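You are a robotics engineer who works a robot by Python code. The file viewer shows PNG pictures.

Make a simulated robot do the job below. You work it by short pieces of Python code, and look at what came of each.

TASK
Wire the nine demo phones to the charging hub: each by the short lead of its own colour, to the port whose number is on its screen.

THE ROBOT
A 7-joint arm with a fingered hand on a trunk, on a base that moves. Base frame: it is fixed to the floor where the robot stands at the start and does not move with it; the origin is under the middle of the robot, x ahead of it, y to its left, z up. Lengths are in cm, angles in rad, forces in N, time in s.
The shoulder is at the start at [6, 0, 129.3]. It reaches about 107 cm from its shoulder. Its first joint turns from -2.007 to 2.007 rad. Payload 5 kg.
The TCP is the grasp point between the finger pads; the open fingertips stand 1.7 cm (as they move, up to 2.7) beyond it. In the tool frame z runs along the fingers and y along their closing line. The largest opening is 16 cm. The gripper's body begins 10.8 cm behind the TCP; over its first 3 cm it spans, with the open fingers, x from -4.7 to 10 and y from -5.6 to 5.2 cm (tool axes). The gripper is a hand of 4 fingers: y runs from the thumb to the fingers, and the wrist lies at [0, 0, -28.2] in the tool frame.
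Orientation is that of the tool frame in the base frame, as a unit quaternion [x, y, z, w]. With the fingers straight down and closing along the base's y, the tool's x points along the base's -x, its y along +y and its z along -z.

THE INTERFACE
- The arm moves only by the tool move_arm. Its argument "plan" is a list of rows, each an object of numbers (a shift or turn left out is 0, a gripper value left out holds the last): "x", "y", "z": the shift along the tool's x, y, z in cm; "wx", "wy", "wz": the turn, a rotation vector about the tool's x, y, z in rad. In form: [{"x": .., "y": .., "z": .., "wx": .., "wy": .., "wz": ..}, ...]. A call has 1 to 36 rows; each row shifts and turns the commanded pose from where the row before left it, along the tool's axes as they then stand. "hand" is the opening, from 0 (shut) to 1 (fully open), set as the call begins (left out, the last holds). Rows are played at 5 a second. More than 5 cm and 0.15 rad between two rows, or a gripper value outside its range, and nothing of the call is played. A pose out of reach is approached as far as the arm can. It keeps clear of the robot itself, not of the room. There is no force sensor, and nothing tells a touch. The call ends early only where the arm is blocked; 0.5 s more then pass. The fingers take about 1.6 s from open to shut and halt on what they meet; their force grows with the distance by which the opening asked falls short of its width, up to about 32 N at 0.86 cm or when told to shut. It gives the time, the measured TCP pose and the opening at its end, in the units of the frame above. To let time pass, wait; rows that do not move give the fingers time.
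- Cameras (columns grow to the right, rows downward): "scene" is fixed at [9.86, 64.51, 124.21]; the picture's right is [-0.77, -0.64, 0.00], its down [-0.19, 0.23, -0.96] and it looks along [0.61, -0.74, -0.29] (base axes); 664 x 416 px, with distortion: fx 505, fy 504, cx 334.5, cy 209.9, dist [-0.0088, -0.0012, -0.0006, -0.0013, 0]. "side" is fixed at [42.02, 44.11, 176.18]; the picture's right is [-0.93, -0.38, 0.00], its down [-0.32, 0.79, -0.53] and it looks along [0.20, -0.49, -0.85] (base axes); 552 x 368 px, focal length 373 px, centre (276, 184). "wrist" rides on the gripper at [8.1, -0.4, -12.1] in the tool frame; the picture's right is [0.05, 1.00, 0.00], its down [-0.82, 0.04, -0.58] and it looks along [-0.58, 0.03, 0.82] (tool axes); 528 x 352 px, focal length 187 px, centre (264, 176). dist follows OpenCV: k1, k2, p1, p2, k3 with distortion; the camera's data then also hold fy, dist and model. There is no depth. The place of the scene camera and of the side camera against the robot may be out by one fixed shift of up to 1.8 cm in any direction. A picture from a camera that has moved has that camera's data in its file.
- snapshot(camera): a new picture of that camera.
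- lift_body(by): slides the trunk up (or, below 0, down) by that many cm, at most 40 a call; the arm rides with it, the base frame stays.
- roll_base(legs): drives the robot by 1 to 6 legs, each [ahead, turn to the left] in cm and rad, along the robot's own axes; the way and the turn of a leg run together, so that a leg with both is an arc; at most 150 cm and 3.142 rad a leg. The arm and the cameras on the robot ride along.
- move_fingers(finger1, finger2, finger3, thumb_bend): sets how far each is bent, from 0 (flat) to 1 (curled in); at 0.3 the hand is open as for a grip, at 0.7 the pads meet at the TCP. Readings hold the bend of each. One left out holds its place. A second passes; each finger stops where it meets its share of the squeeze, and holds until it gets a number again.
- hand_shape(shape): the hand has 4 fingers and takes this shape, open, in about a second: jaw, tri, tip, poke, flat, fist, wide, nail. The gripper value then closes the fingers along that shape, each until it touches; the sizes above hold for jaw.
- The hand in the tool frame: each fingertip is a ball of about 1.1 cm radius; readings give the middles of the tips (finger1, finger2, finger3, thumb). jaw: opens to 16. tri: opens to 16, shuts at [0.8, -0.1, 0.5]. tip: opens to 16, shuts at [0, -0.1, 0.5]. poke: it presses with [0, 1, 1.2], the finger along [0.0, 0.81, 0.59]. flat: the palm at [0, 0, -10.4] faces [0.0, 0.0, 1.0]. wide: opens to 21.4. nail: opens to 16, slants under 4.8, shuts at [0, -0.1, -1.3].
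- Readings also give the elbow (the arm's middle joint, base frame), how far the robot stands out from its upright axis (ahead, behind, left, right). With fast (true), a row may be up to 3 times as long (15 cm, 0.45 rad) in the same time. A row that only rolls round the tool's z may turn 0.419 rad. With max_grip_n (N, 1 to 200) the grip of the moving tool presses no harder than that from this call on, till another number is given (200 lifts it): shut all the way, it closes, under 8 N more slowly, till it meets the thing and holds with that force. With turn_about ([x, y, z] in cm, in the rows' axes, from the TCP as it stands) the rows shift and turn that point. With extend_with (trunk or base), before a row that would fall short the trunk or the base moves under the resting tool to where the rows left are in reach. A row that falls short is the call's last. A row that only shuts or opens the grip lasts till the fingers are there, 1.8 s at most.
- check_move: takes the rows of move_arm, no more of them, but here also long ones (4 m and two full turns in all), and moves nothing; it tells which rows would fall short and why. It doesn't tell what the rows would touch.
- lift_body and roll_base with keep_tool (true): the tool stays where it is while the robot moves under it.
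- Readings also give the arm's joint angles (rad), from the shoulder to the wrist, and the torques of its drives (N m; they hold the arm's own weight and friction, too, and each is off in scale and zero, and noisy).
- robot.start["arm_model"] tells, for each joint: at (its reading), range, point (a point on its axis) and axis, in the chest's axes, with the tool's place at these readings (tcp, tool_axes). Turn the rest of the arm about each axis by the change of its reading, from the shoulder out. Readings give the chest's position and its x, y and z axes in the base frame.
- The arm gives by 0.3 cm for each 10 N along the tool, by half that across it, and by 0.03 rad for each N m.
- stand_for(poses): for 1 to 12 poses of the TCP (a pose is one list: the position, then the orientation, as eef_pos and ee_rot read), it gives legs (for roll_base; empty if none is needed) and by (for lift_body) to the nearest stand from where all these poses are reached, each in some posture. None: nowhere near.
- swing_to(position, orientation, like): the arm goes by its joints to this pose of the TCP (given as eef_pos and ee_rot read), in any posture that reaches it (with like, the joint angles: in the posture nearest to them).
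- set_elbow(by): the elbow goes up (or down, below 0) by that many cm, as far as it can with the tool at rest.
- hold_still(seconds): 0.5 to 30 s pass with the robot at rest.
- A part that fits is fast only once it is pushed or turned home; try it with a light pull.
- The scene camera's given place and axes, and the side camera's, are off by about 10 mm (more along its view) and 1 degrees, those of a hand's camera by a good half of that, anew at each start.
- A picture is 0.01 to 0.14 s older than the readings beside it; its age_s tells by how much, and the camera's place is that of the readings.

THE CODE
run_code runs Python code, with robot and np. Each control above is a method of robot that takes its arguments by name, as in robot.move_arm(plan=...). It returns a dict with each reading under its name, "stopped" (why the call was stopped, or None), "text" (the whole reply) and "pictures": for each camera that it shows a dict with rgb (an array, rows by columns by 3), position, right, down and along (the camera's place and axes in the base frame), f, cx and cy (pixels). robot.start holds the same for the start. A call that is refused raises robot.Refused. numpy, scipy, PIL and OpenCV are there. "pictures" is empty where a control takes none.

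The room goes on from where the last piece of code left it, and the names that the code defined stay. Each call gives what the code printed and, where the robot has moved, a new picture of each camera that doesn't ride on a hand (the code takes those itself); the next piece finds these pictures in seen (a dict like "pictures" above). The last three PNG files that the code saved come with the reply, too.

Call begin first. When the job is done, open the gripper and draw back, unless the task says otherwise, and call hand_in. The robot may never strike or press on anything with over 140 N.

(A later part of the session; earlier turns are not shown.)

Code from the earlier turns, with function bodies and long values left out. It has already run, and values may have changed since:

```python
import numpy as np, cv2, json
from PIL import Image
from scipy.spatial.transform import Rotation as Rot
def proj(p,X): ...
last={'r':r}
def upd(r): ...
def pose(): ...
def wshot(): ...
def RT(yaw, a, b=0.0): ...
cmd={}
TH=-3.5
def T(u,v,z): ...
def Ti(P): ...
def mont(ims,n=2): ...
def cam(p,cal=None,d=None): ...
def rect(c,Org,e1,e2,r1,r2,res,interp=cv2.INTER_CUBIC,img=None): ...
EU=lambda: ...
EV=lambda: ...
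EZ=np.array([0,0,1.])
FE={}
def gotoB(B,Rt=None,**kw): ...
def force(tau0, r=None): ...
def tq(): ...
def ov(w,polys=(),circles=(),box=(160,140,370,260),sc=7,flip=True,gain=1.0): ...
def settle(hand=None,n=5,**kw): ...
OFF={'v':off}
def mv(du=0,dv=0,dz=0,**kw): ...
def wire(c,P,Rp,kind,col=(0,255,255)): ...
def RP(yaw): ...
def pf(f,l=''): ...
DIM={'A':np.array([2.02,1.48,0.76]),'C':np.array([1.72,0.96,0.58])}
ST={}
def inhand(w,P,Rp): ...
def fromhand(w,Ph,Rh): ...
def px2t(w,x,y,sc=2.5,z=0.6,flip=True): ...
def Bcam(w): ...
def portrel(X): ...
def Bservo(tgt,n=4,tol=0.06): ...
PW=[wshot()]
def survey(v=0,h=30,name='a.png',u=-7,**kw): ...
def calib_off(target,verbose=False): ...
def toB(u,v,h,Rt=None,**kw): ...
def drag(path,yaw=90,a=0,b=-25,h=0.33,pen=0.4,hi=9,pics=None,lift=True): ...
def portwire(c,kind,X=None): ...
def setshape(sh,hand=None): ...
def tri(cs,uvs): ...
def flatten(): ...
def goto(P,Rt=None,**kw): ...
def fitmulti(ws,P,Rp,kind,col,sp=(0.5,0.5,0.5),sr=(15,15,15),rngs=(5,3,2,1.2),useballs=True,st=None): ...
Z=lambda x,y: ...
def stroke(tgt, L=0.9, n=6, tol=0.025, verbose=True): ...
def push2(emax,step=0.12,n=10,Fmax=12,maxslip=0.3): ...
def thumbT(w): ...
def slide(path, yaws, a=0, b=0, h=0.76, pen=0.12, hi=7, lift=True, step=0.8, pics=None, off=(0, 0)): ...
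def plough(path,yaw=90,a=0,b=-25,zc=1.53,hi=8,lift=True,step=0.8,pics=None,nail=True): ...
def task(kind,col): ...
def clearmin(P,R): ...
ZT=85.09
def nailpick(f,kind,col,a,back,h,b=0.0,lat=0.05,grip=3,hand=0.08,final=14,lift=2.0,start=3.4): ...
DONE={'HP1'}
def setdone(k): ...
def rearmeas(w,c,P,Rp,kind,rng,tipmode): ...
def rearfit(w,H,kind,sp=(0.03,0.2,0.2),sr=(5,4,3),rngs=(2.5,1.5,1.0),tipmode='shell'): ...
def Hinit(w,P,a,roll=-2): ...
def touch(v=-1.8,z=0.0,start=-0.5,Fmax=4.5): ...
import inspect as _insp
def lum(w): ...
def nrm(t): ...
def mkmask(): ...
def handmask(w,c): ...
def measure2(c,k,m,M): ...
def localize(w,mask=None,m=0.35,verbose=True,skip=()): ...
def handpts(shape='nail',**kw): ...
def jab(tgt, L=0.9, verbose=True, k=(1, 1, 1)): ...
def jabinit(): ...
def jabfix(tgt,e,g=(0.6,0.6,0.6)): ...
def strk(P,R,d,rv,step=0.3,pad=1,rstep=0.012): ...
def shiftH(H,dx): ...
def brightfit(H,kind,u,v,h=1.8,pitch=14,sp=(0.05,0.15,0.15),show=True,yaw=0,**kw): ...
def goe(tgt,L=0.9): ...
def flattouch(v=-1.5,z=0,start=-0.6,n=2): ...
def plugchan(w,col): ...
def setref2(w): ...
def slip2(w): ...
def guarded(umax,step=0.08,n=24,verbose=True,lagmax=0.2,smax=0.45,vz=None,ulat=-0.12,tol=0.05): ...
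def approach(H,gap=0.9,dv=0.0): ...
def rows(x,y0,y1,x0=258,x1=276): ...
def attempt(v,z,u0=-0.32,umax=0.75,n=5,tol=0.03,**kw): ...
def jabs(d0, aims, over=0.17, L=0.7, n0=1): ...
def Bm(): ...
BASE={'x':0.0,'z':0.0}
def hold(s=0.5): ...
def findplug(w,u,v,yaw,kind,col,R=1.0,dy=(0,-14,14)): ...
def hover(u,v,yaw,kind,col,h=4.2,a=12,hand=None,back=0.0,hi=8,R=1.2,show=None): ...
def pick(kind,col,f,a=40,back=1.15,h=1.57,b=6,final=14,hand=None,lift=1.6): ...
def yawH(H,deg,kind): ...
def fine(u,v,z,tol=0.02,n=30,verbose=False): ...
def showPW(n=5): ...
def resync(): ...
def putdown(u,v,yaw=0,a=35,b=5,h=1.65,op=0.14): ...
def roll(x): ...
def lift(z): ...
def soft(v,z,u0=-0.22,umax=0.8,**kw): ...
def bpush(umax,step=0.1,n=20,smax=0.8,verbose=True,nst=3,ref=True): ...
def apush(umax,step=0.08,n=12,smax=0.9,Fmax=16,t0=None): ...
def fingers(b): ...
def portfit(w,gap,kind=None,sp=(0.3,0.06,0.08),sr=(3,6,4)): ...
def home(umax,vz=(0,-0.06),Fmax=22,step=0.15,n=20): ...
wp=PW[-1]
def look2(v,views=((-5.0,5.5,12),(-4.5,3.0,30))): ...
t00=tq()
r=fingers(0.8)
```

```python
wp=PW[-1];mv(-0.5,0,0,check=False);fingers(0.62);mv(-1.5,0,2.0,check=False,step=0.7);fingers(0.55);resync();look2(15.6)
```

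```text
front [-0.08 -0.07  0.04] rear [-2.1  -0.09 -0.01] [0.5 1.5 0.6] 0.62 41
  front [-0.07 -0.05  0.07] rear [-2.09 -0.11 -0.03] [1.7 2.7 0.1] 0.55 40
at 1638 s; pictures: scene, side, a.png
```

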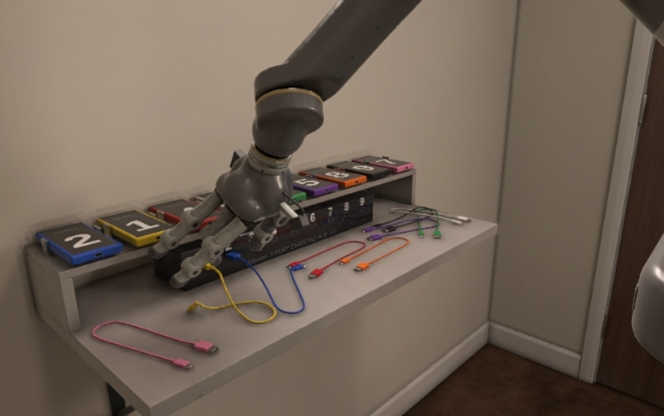

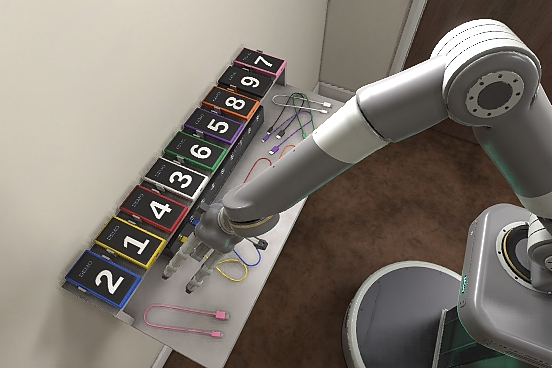

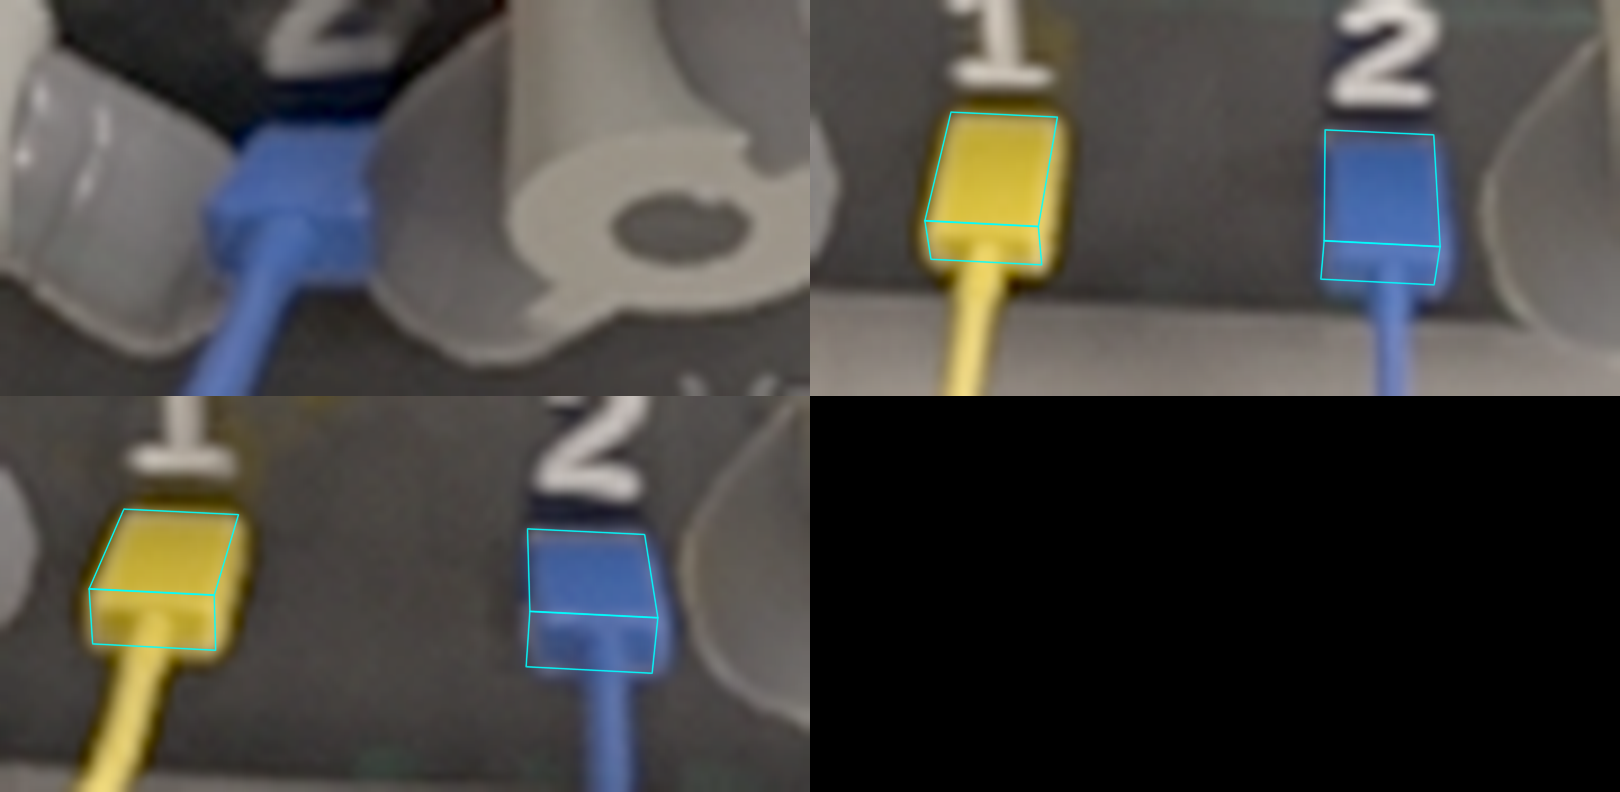

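```python
def topview(v,ucam=-2.5,zt=100.2,a=0):
    p=Ti(pose()[0]);R_=RT(TH,a)
    if p[2]<zt-0.5: goto(T(min(p[0],-5),p[1],p[2]+1.5),step=2);goto(T(min(p[0],-5),p[1],zt+1.0),R_)
    goto(T(ucam+8.1,v,zt),R_,pad=1);hold();w=wshot();k=localize(w,verbose=False,skip=DONE);return w,k
def gapim(w,key,res=0.02,kind=None):
    X=FE[key]['X'];kind='A' if key[0]=='H' else 'C';zt=DIM[kind][2]/2-0.1
    im=rect(cam(w),X+zt*EZ,-EV(),-EU(),(-1.5,1.5),(-0.8,3.4),res)[0];im=np.uint8(255*(im/255.)**(1/1.4))
    for u_,c_ in((0,(0,255,0)),(DIM[kind][0]+0.05,(0,255,255))):
        y=int((u_+0.8)/res);im[y,:22]=c_;im[y,-22:]=c_
    return im
w,k=topview(15.6);print(k)
Image.fromarray(np.hstack([cv2.resize(gapim(w,k_),None,fx=3,fy=3,interpolation=cv2.INTER_CUBIC) for k_ in ['HP1','HP2']]+[cv2.resize(w['rgb'][::-1,::-1],(950,633))])).save('a.png')
```

```text
at [  4.46  15.56 100.2 ] err [-1.14  0.03  0.  ] rot err(deg) [-0.11  0.12  0.06] q [-0.152, 1.299, 0.452, 0.222, -1.103, 2.012, -1.934]
2
at 1643 s; pictures: scene, side, a.png
```

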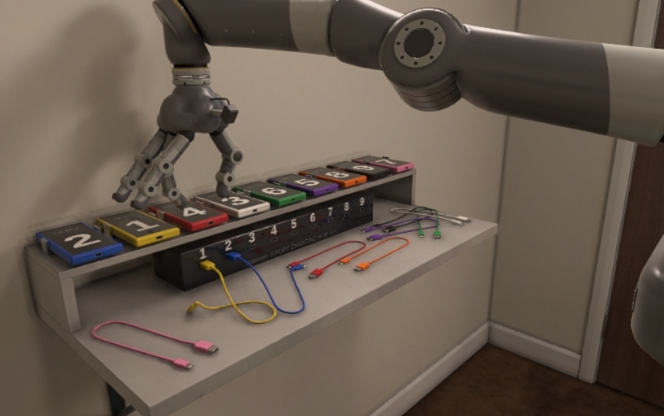

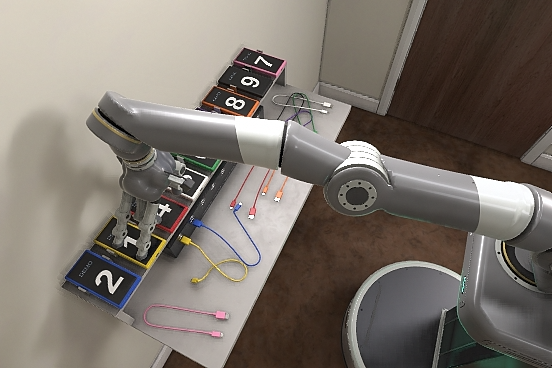

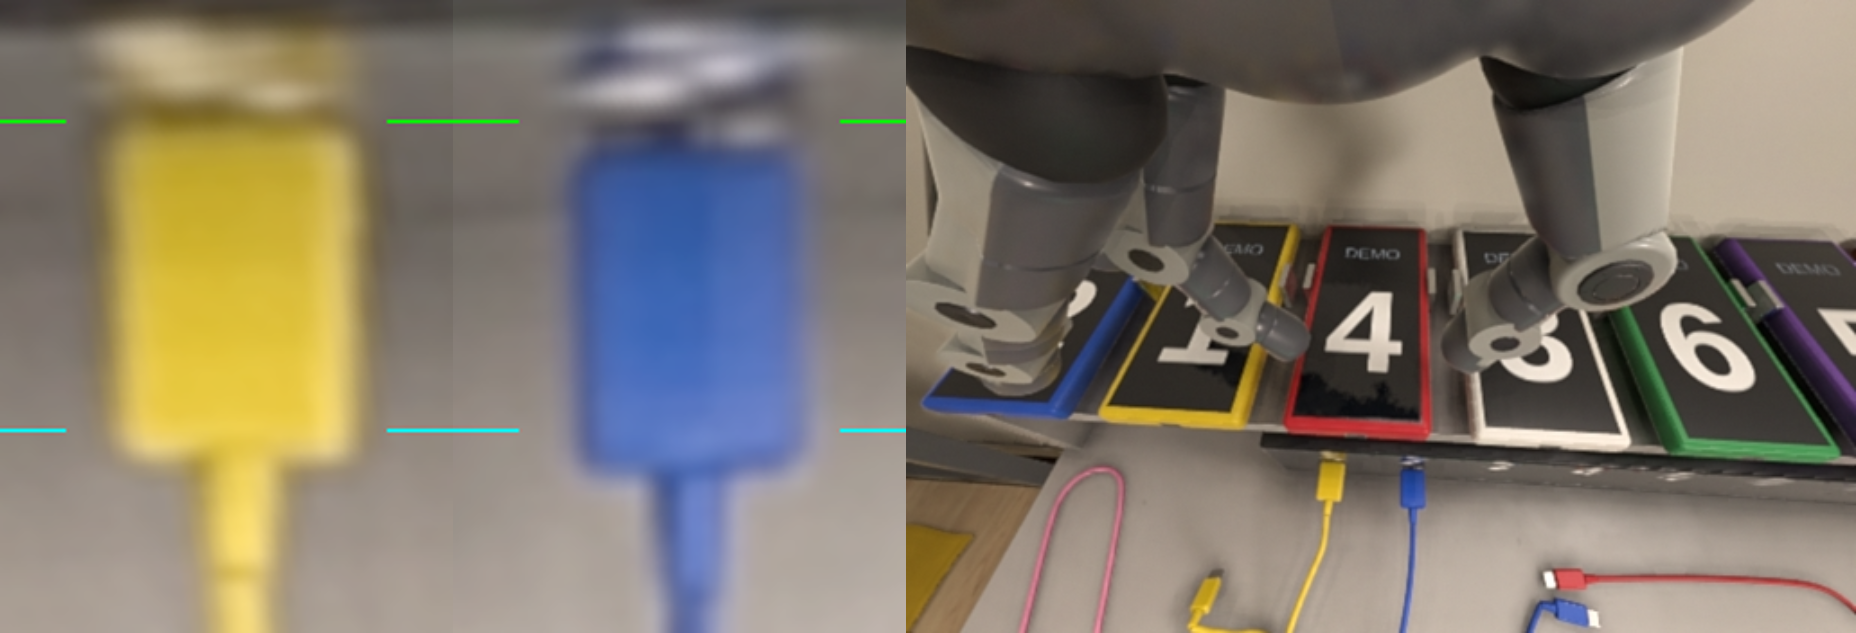

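```python
resync();goto(T(-6,13.1,101.5),RT(TH,15));fingers(0.655);gotoB(ST['port']-4.2*EU()+2.2*EZ,RT(TH+1,36,4),step=2.5,pad=1);calib_off(None)
Bservo([-3.55,0.0,-0.05]);r=fingers(0.70);print(r['fingertips'])
why,L=home(-2.6,vz=(0,-0.03),Fmax=25,step=0.13)
```

```text
B [-4.18  0.06  2.31] 7
B [-3.68 -0.15 -0.14] 5
B [-3.61 -0.04 -0.11] 5
B [-3.55 -0.04 -0.05] 6
[[3.01, 12.65, -1.62], [0.01, 1.07, 0.75], [-2.95, 12.52, -1.61], [-0.03, -1.28, 0.47]]
at [-1.88 12.91 89.18] err [-0.99 -0.16 -0.25] rot err(deg) [0.09 0.4  0.34] q [-0.098, 0.724, 0.162, 1.806, -1.658, 0.208, 0.169]
at [-1.96 13.26 89.33] err [-1.18  0.19 -0.12] rot err(deg) [-0.09  0.54  0.53] q [-0.099, 0.724, 0.166, 1.803, -1.639, 0.209, 0.15]
at [-1.8  13.24 89.25] err [-1.15  0.13 -0.26] rot err(deg) [0.06 0.65 0.46] q [-0.096, 0.724, 0.169, 1.801, -1.613, 0.213, 0.122]
   force [-3.40 0.06 -0.07|3 1 -1|2.36] [-3.30 0.12 -0.06|3 1 2|2.24] [-3.27 -0.18 -0.04|6 1 -1|2.30] [-3.16 0.19 0.07|8 1 0|2.32] [-3.13 -0.15 0.01|6 -1 -1|2.92] [-3.02 0.22 -0.16|12 5 -1|2.56] [-3.04 0.14 -0.14|10 1 2|2.36] [-3.06 -0.05 0.04|11 -0 1|2.61] [-2.99 0.01 -0.02|16 0 0|2.51] [-2.91 -0.01 -0.06|19 3 0|2.53] [-2.95 -0.03 -0.06|23 3 -1|2.53] [-2.90 -0.05 -0.07|23 3 2|2.53] [-2.89 -0.07 -0.17|25 -0 1|2.67] [-2.91 0.05 -0.07|28 4 2|2.62]
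at 1660 s; pictures: scene, side, a.png
```

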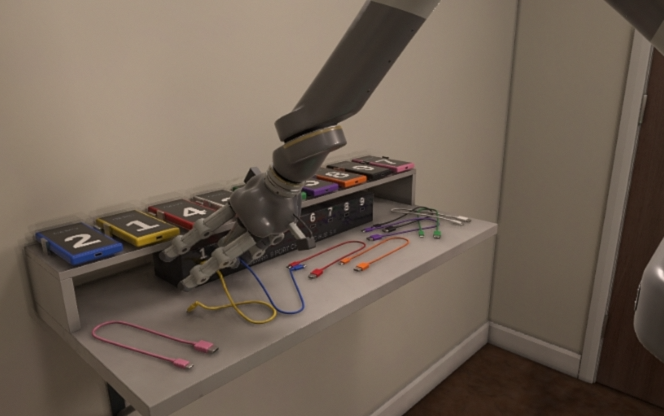

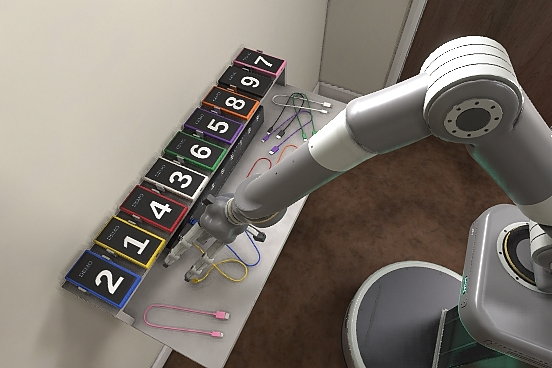

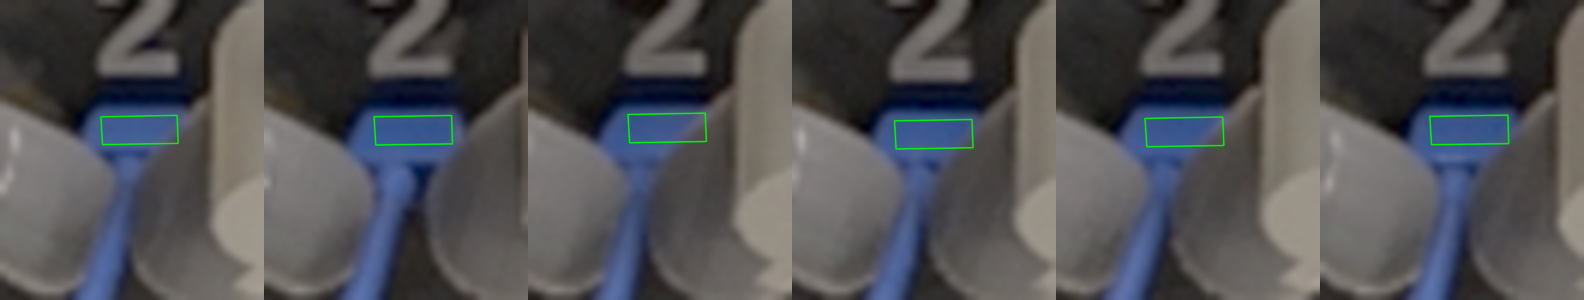

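```python
def topview(v,u=2.8,zt=99.6,a=8):
    p=Ti(pose()[0]);R_=RT(TH,a)
    if p[2]<zt-0.5: goto(T(min(p[0],-4.5),p[1],p[2]+1.5),step=2);goto(T(min(p[0],-4.5),p[1],zt+1.0),R_)
    goto(T(u,v,zt),R_,pad=1);hold();w=wshot();k=localize(w,verbose=False,skip=DONE);return w,k
mv(-1.3,0,0,check=False,step=0.5);fingers(0.62);mv(-1.0,0,2.0,check=False,step=0.7);resync()
w,k=topview(15.6);print(k,Ti(cam(w)['position']))
Image.fromarray(np.hstack([cv2.resize(gapim(w,k_),None,fx=2,fy=2,interpolation=cv2.INTER_CUBIC) for k_ in ['HP1','HP2']])).save('a.png')
```

```text
4 [ -6.48  14.72 111.03]
at 1667 s; pictures: scene, side, a.png
```

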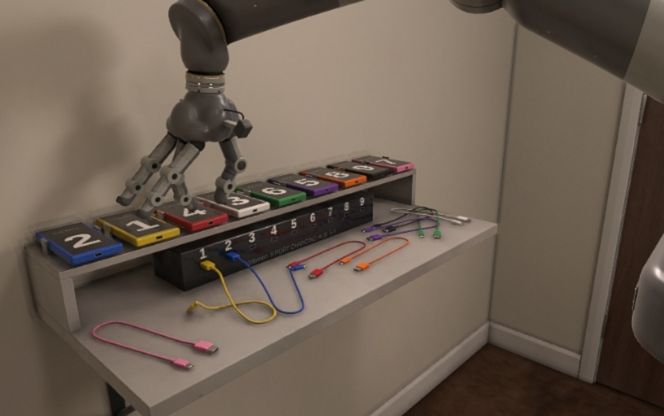

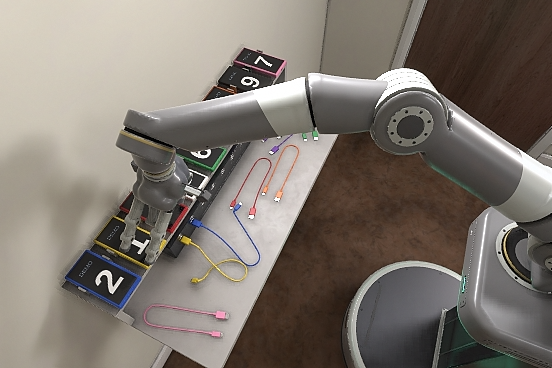

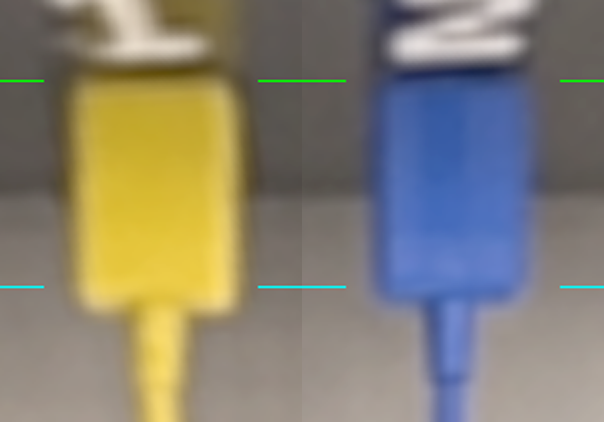

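```python
setdone('HP2')
def forkhome(re=None,Fmax=26,a=36,b0=0.655,bc=0.69,umax=None,cap=32,step=0.16,yaw=1):
    kind=ST['kind'];Lb=DIM[kind][0]+0.08;re=np.array([-Lb,0,0]) if re is None else re
    upd(robot.move_arm(plan=[{}],max_grip_n=cap))
    gotoB(ST['port']+(re[0]-1.4)*EU()+1.8*EZ,RT(TH+yaw,a,4),step=2.5,pad=1);calib_off(None)
    for i in range(4):
        w=wshot();k=localize(w,skip=ST['skip'],verbose=False);d=np.array([re[0]-1.3,re[1],re[2]-0.03])-portrel(Bcam(w))
        if np.abs(d[1:]).max()<0.08 and abs(d[0])<0.2: break
        mv(*(d*(1 if np.abs(d).max()>0.25 else 0.7)),step=1,pad=1,check=False)
    r=fingers(bc);why,L=home(umax or -Lb-0.45,vz=(0,-0.03),Fmax=Fmax,step=step)
    w=wshot();localize(w,skip=ST['skip'],verbose=False);cmd['P']=cmd['P'];mv(-1.4,0,0,check=False,step=0.5);fingers(0.63);mv(-1.0,0,2.0,check=False,step=0.7);resync();return why,L
task('A','yellow');goto(T(-6,18.3,101.5),RT(TH,15));fingers(0.655);why,L=forkhome()
```

```text
far [-3.30 -0.04 0.09|-1 -0 1|2.84] [-3.24 -0.08 0.03|-2 -1 1|2.84] [-3.12 -0.09 -0.03|-1 -1 2|2.84] [-3.05 -0.07 -0.04|1 0 3|2.69] [-3.02 -0.03 -0.07|7 2 1|2.81] [-2.96 -0.06 -0.11|9 1 1|2.89] [-2.91 0.01 -0.14|12 2 1|2.72] [-2.88 0.04 0.03|12 1 2|2.80] [-2.72 0.01 -0.09|18 3 1|2.95] [-2.38 0.09 0.02|11 2 2|3.28]
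at 1682 s; pictures: scene, side, a.png
```

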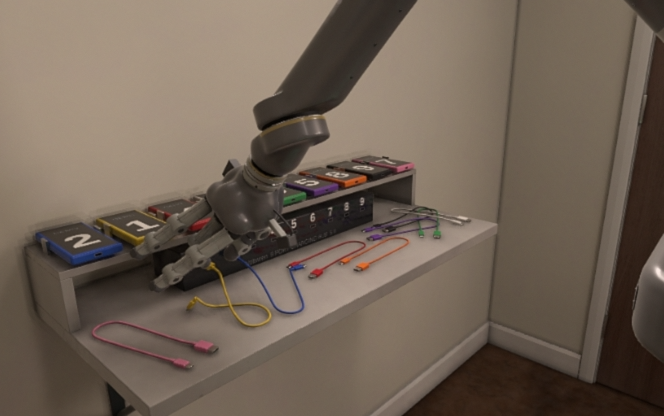

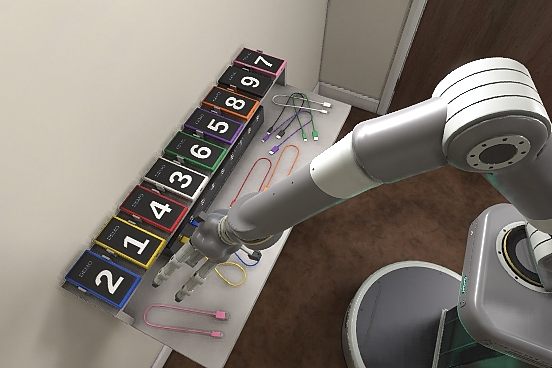

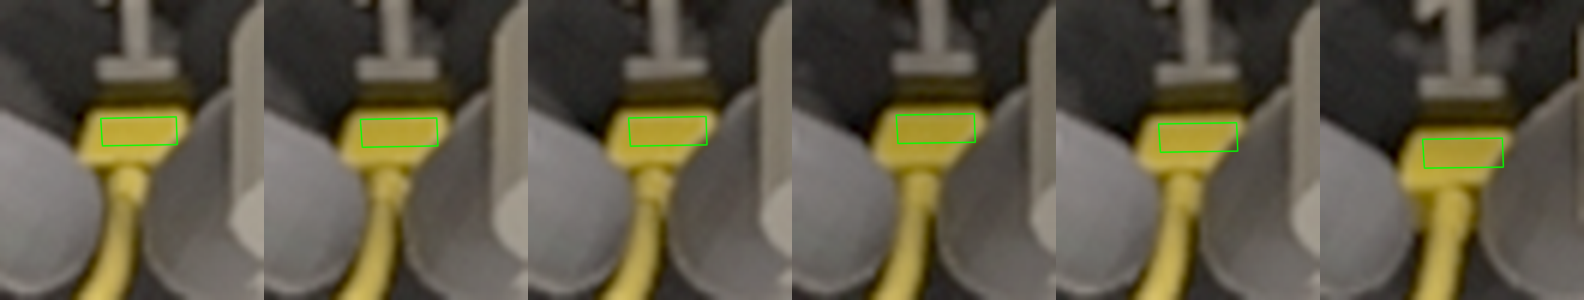

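```python
DONE.update({'HP1','HP2'});resync();mv(-1,0,4)
w1=survey(14,26,name='a.png',u=-6,vr=(-16,43),ur=(-27,4),res=0.04);w2=survey(-24,26,name='z1.png',u=-6,vr=(-47,8),ur=(-27,4),res=0.04)
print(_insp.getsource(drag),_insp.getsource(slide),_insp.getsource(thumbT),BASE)
```

```text
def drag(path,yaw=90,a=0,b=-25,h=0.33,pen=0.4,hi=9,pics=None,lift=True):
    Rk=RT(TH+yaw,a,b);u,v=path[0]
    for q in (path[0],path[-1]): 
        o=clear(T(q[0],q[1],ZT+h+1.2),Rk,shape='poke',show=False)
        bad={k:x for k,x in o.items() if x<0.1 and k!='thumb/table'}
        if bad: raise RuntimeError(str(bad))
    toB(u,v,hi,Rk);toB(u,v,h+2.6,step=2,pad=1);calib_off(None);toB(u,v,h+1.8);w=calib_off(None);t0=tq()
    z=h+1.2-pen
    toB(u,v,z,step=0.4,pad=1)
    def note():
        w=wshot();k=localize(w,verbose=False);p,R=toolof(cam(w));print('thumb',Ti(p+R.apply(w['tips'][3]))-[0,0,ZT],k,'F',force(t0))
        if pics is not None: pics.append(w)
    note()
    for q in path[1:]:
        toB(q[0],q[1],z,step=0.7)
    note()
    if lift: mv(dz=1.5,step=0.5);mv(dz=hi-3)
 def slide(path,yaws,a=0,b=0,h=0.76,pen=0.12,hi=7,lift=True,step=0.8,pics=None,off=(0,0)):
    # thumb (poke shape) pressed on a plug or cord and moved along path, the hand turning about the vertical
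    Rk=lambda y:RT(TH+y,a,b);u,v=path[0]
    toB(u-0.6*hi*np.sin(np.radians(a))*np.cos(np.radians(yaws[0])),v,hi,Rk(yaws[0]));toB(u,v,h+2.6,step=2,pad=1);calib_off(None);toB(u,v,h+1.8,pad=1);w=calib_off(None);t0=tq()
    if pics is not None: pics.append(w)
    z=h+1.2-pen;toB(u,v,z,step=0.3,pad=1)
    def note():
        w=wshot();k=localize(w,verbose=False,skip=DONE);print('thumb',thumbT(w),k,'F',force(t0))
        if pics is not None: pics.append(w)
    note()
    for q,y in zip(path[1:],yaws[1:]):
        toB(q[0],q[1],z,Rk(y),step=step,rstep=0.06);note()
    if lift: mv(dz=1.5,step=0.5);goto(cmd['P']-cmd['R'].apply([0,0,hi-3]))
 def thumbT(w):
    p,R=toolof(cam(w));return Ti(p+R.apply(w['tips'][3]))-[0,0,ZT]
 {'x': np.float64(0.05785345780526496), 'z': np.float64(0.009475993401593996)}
at 1688 s; pictures: scene, side, a.png, z1.png
```

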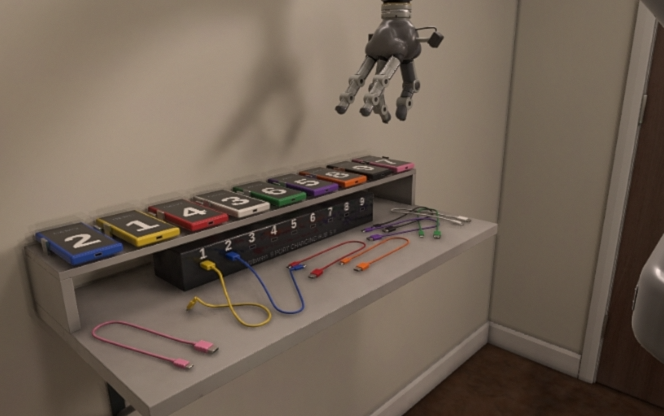

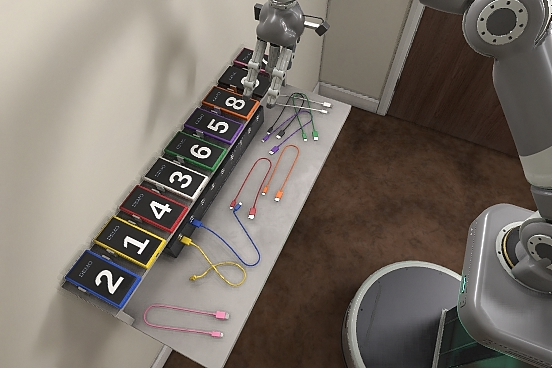

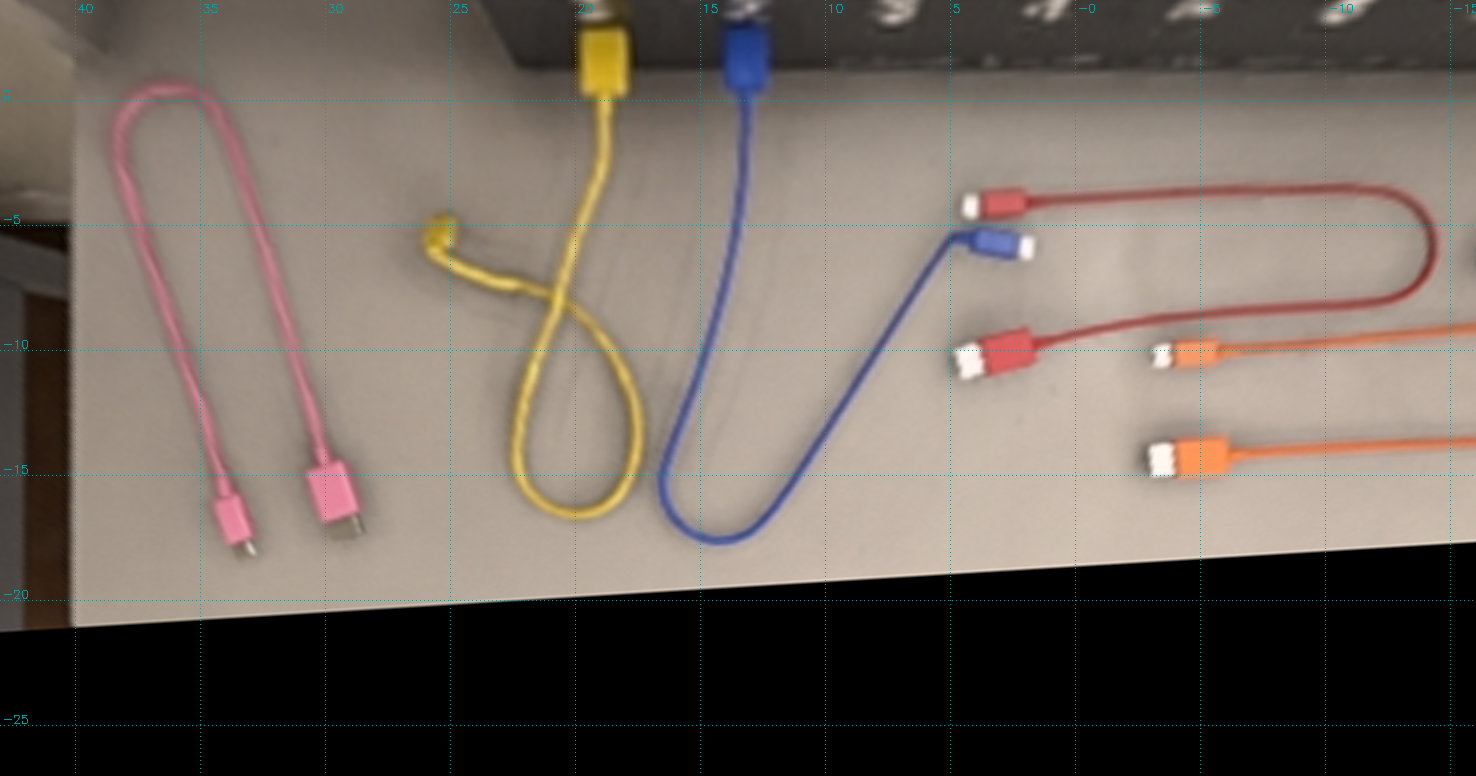

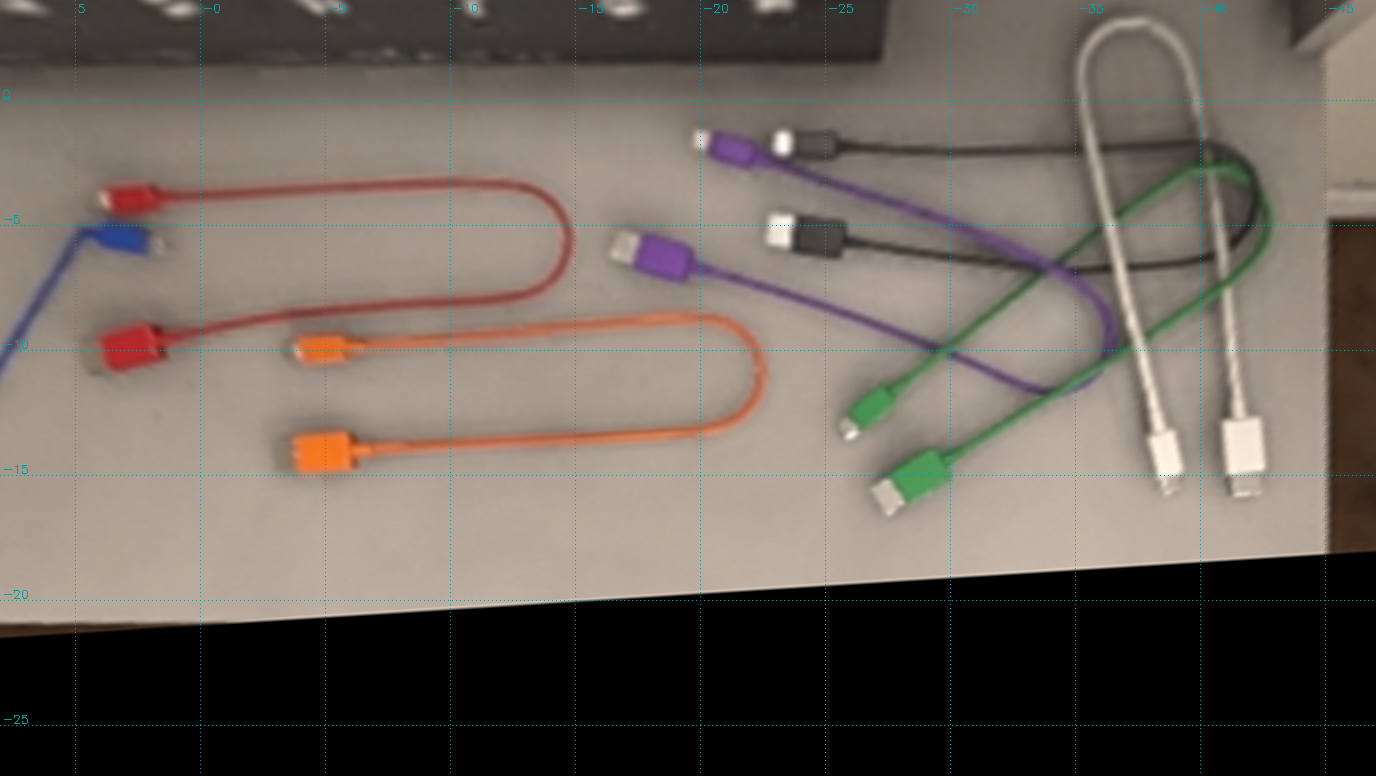

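```python
goto(T(-9,26,ZT+17),RT(TH,10));setshape('nail',0.075);flatten();task('C','yellow');ims=[]
for (u,v,h,a) in [(-7.5,26,6.5,10),(-8,26,4.5,38)]:
    toB(u,v,h,RT(TH,a),pad=1);hold();w=calib_off(None);c=cam(w);uu,vv=np.int32(proj(c,T(-6,24.5,ZT+0.5)));ims.append(ov(w,box=(uu-55,vv-35,uu+55,vv+35),sc=7,gain=1.2));ST['w%d'%a]=w
Image.fromarray(mont(ims,2)).save('a.png')
```

```text
idle [3.02, 12.64, -1.52] [-2.92, 12.39, -1.34]
at 1704 s; pictures: scene, side, a.png
```

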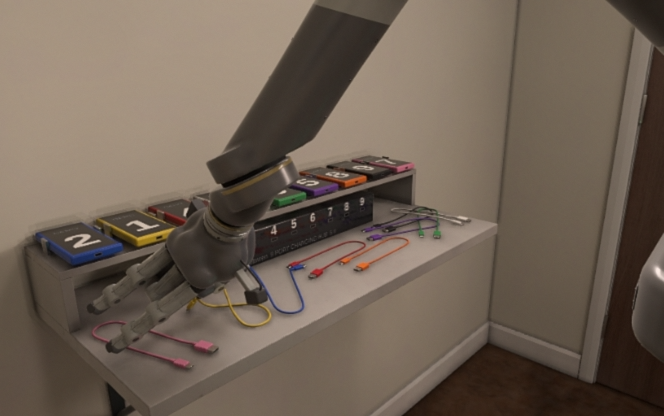

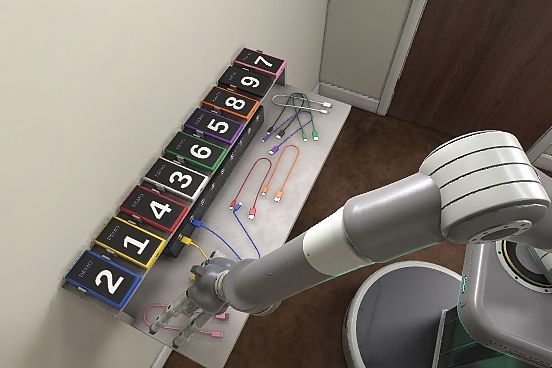

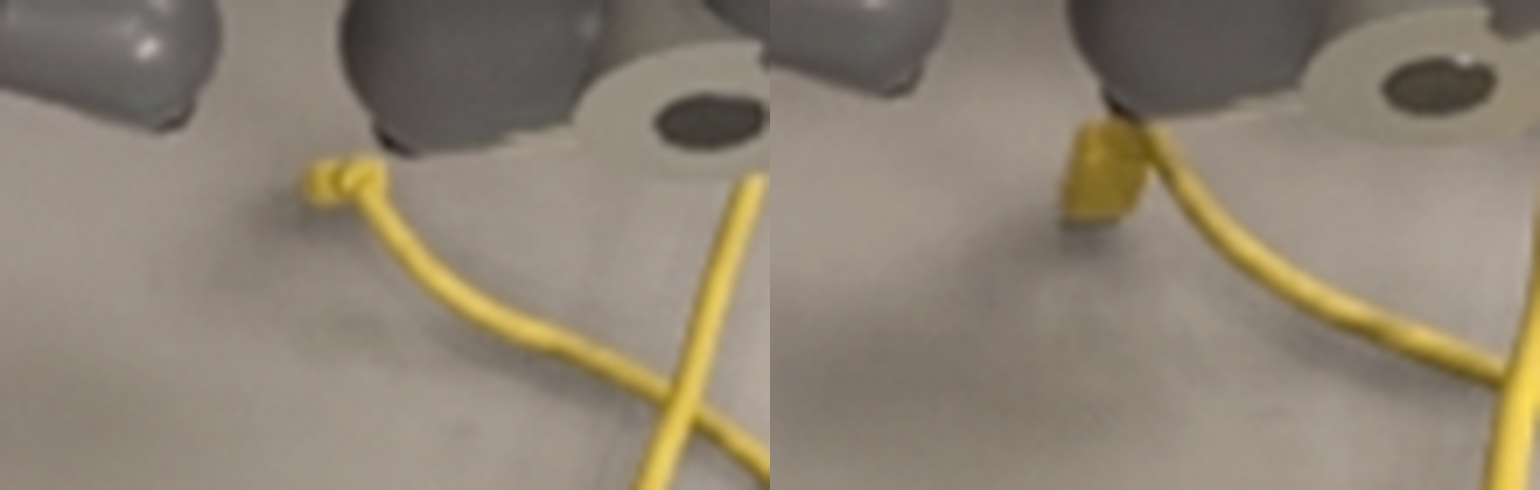

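```python
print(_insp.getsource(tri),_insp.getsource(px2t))
def unz(w,X,zx,zy,hw,hh,sc):
    uu,vv=np.int32(proj(cam(w),X));return np.array([uu+hw-zx/sc,vv+hh-zy/sc])
def ray(w,uv):
    c=cam(w);d=c['along']+c['right']*(uv[0]-c['cx'])/c['f']+c['down']*(uv[1]-c['cy'])/c['f'];return c['position'],d/np.linalg.norm(d)
def tri2(rs):
    A=sum(np.eye(3)-np.outer(d,d) for p,d in rs);b=sum((np.eye(3)-np.outer(d,d))@p for p,d in rs);return Ti(np.linalg.solve(A,b))-[0,0,ZT]
X=T(-6,24.5,ZT+0.5);a_,b_=ST['w10'],ST['w38']
print('body',tri2([ray(a_,unz(a_,X,343,180,55,35,7)),ray(b_,unz(b_,X,335,175,55,35,7))]),'joint',tri2([ray(a_,unz(a_,X,365,188,55,35,7)),ray(b_,unz(b_,X,375,125,55,35,7))]))
```

```text
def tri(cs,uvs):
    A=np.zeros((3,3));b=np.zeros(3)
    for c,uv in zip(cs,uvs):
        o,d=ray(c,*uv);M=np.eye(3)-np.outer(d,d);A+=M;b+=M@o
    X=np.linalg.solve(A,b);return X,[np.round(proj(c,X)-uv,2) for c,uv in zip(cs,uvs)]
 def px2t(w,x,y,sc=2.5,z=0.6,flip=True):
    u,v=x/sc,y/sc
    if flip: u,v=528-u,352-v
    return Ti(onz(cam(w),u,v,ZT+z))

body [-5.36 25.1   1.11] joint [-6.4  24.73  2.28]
at 1704 s; pictures: none, as the robot has not moved
```

```python
def ray(c,u,v=None):
    if v is None: c,(u,v)=cam(c),u
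    d=c['along']+c['right']*(u-c['cx'])/c['f']+c['down']*(v-c['cy'])/c.get('fy',c['f']);return c['position'],d/np.linalg.norm(d)
toB(-6.6,24.75,5.5,RT(TH+15,15,2));settle(0.0,max_grip_n=5);flatten();calib_off(None)
toB(-6.5,24.8,3.9,pad=1);toB(-7.2,24.6,2.9,step=0.4);toB(-7.6,24.5,1.95,step=0.3,pad=1);w0=wshot();mv(0,0,2.5,step=0.8)
settle(0.075);toB(-7.5,25,4.5,RT(TH+10,12),pad=1);hold();w=calib_off(None);c=cam(w);uu,vv=np.int32(proj(c,T(-6,24.5,ZT+0.5)))
Image.fromarray(np.hstack([ov(w0,box=(209,125,319,195),sc=7,gain=1.2),ov(w,box=(uu-55,vv-35,uu+55,vv+35),sc=7,gain=1.2)])).save('a.png')
```

```text
idle [3.06, 12.34, -1.28] [-2.97, 12.47, -1.52]
at 1719 s; pictures: scene, side, a.png
```

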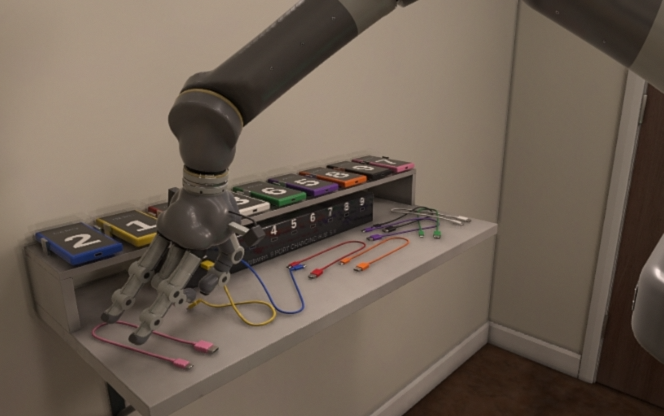

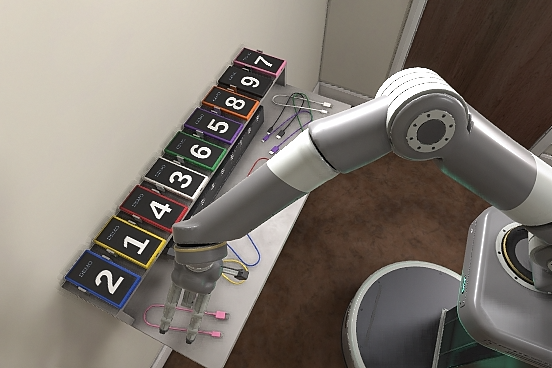

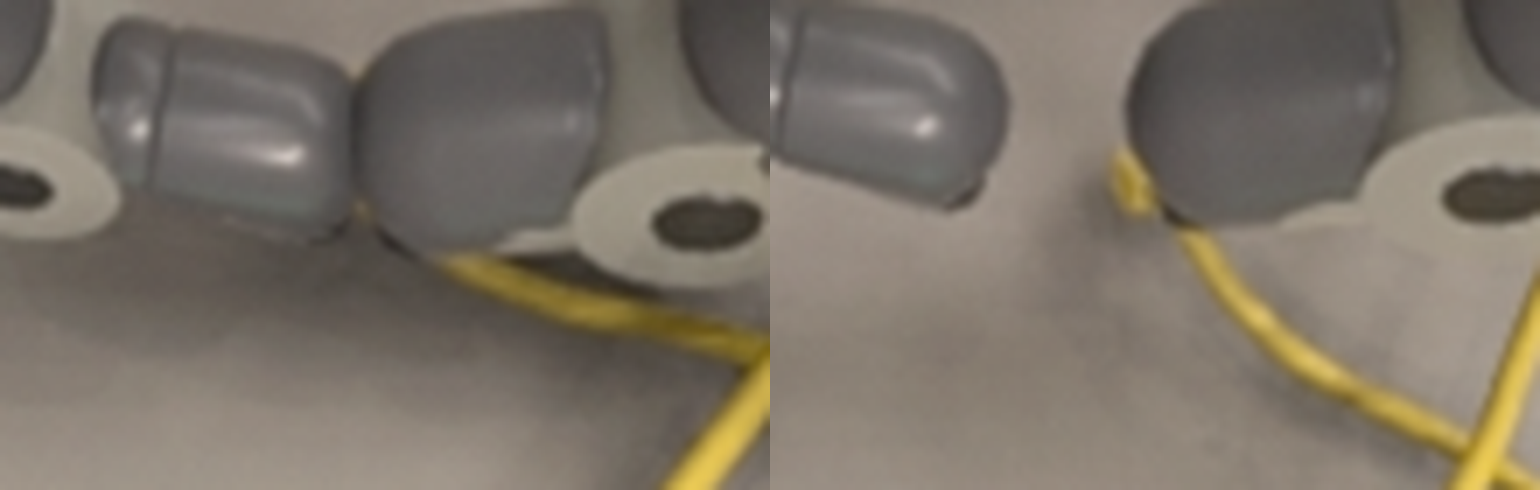

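```python
toB(-9,25,9,RT(TH+10,10));setshape('tip',0.25);flatten();WV=[];ims=[]
for (u,v,h,a,y) in [(-5.5,25,4.5,0,0),(-6.5,25,3.6,32,0),(-7.0,24,4.2,25,45)]:
    toB(u,v,h,RT(TH+y,a,3),pad=1);hold();w=calib_off(None);c=cam(w);uu,vv=np.int32(proj(c,X));ims.append(ov(w,box=(uu-25,vv-22,uu+35,vv+28),sc=9,gain=1.2));WV.append(w)
Image.fromarray(mont(ims,3)).save('a.png')
```

```text
  idle [2.97, 11.95, -1.06] [-3.02, 12.56, -1.57]
at 1735 s; pictures: scene, side, a.png
```

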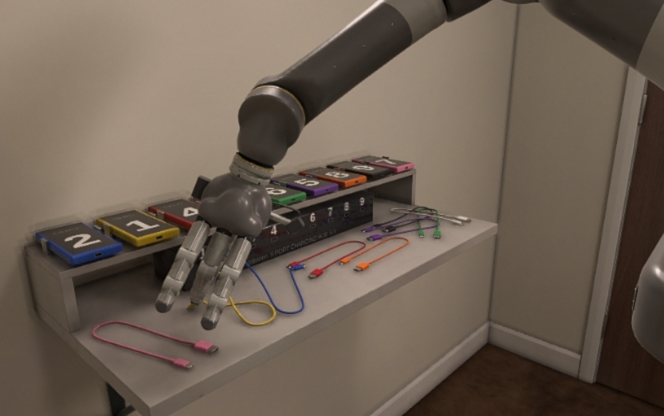

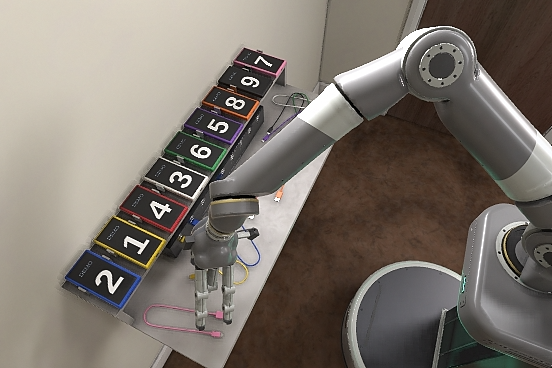

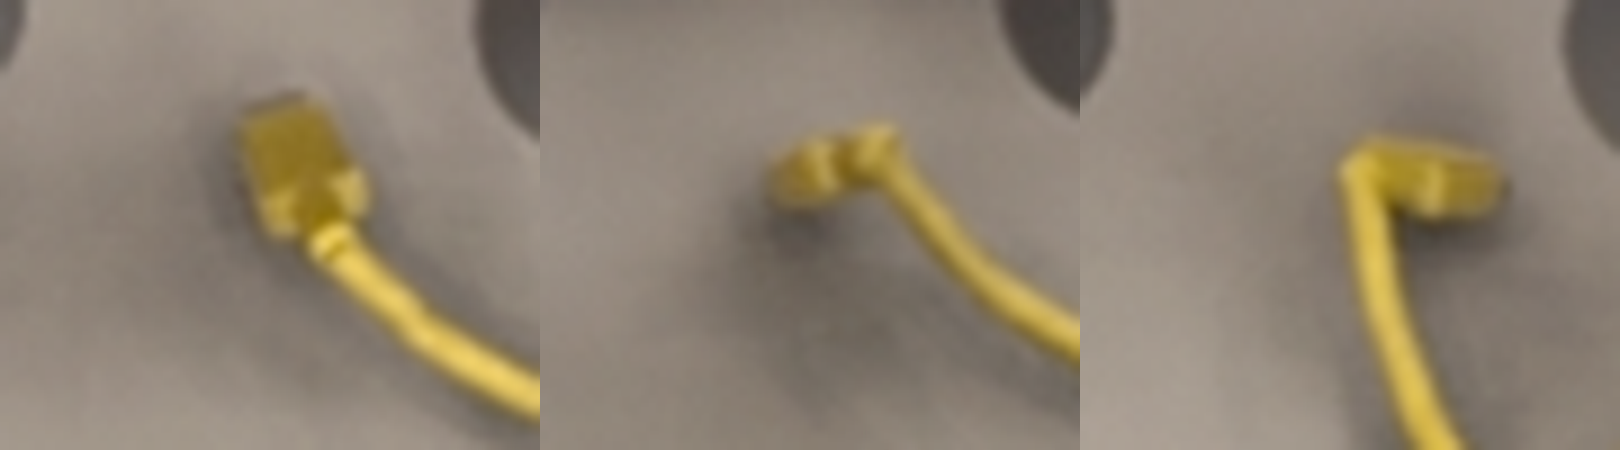

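```python
def uz(w,zx,zy): 
    uu,vv=np.int32(proj(cam(w),X));return ray(cam(w),uu+35-zx/9,vv+28-zy/9)
bc=tri2([uz(WV[0],300,165),uz(WV[1],288,168),uz(WV[2],360,182)]);jt=tri2([uz(WV[0],330,240),uz(WV[1],338,148),uz(WV[2],275,165)]);d=bc-jt;print(bc,jt,d)
yw=np.degrees(np.arctan2(d[1],d[0]));pt=np.degrees(np.arctan2(-d[2],np.hypot(d[0],d[1])))
F3=fitmulti(WV,T(*(bc+[0,0,ZT])),RP(yw)*Rot.from_euler('y',pt,degrees=True),'C','yellow',sp=(0.2,0.2,0.2),sr=(12,8,8),rngs=(3,2,1.2))
for f in F3: pf(f)
ims=[]
for w,f in zip(WV,F3):
    c=cam(w);uu,vv=np.int32(proj(c,X));ims.append(ov(w,wire(c,f[0],f[1],'C'),box=(uu-25,vv-22,uu+35,vv+28),sc=7,gain=1.2))
Image.fromarray(mont(ims,3)).save('a.png')
```

```text
[-5.2  24.65  0.86] [-6.67 24.18  2.15] [ 1.48  0.47 -1.29]
 [-5.28 24.62 86.06] [ 21.7  -36.81   0.09] rms 0.38 n 27 dx [-0.14 -0.    0.04 -2.37 -2.99  3.12]
 [-5.27 24.64 86.07] [ 21.7  -36.81   0.09] rms 0.38 n 15 dx [-0.14 -0.    0.04 -2.37 -2.99  3.12]
 [-5.28 24.62 86.06] [ 21.7  -36.81   0.09] rms 0.38 n 17 dx [-0.14 -0.    0.04 -2.37 -2.99  3.12]
at 1735 s; pictures: a.png
```

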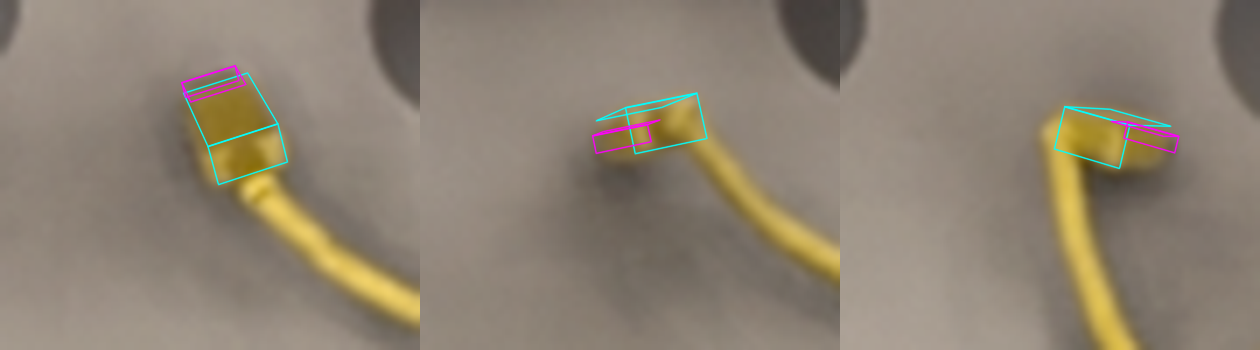

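```python
Pp,Rp=F3[0][:2];G=Pp-0.55*Rp.apply([1,0,0]);Rg=RT(TH+21.7,0,4)
settle(0.12);gotoB(G+2.2*EZ-OFF['v'],Rg,step=1.5,pad=1);hold();calib_off(None)
def BtoG(G,n=4,tol=0.06):
    for i in range(n):
        hold();w=wshot();k=localize(w,verbose=False,skip=DONE);d=G-Bcam(w);print('  B err',(Ti(G)-Ti(Bcam(w))).round(2),k)
        if np.abs(d).max()<tol: break
        goto(cmd['P']+d*(1 if np.abs(d).max()>0.3 else 0.7),step=0.5,check=False)
    return w
w0=BtoG(G,n=5);t0=tq();r=settle(0.0,max_grip_n=4,n=8);w1=wshot();localize(w1,verbose=False,skip=DONE);print(r['fingertips'],force(t0))
Hy=inhand(w1,Pp,Rp);mv(0,0,1.2,step=0.6,check=False);r=settle(0.0,max_grip_n=12);r=settle(0.0,max_grip_n=25);flatten();w2=wshot();localize(w2,verbose=False,skip=DONE);print(last['r']['fingertips'])
Image.fromarray(mont([ov(x,wire(cam(x),*fromhand(x,*Hy),'C'),box=(244,136,290,182),sc=10,gain=1.4) for x in [w0,w1,w2]],3)).save('a.png')
```

```text
B err [ 0.12 -0.09 -2.35] 3
  B err [-0.09  0.13 -0.23] 2
  B err [-0.12  0.05 -0.25] 2
  B err [-0.1  -0.   -0.21] 2
  B err [-0.1   0.01 -0.19] 2
[[3.01, 10.57, -0.2], [0.04, 0.99, 0.56], [-2.99, 10.92, -0.37], [0.06, -2.09, 0.23]] [0.02 2.03 1.05]
  idle [2.95, 12.63, -1.66] [-3.02, 12.55, -1.64]
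[[2.95, 12.63, -1.66], [0.0, 0.88, 0.59], [-3.02, 12.55, -1.64], [-0.05, -1.79, 0.33]]
at 1756 s; pictures: scene, side, a.png
```

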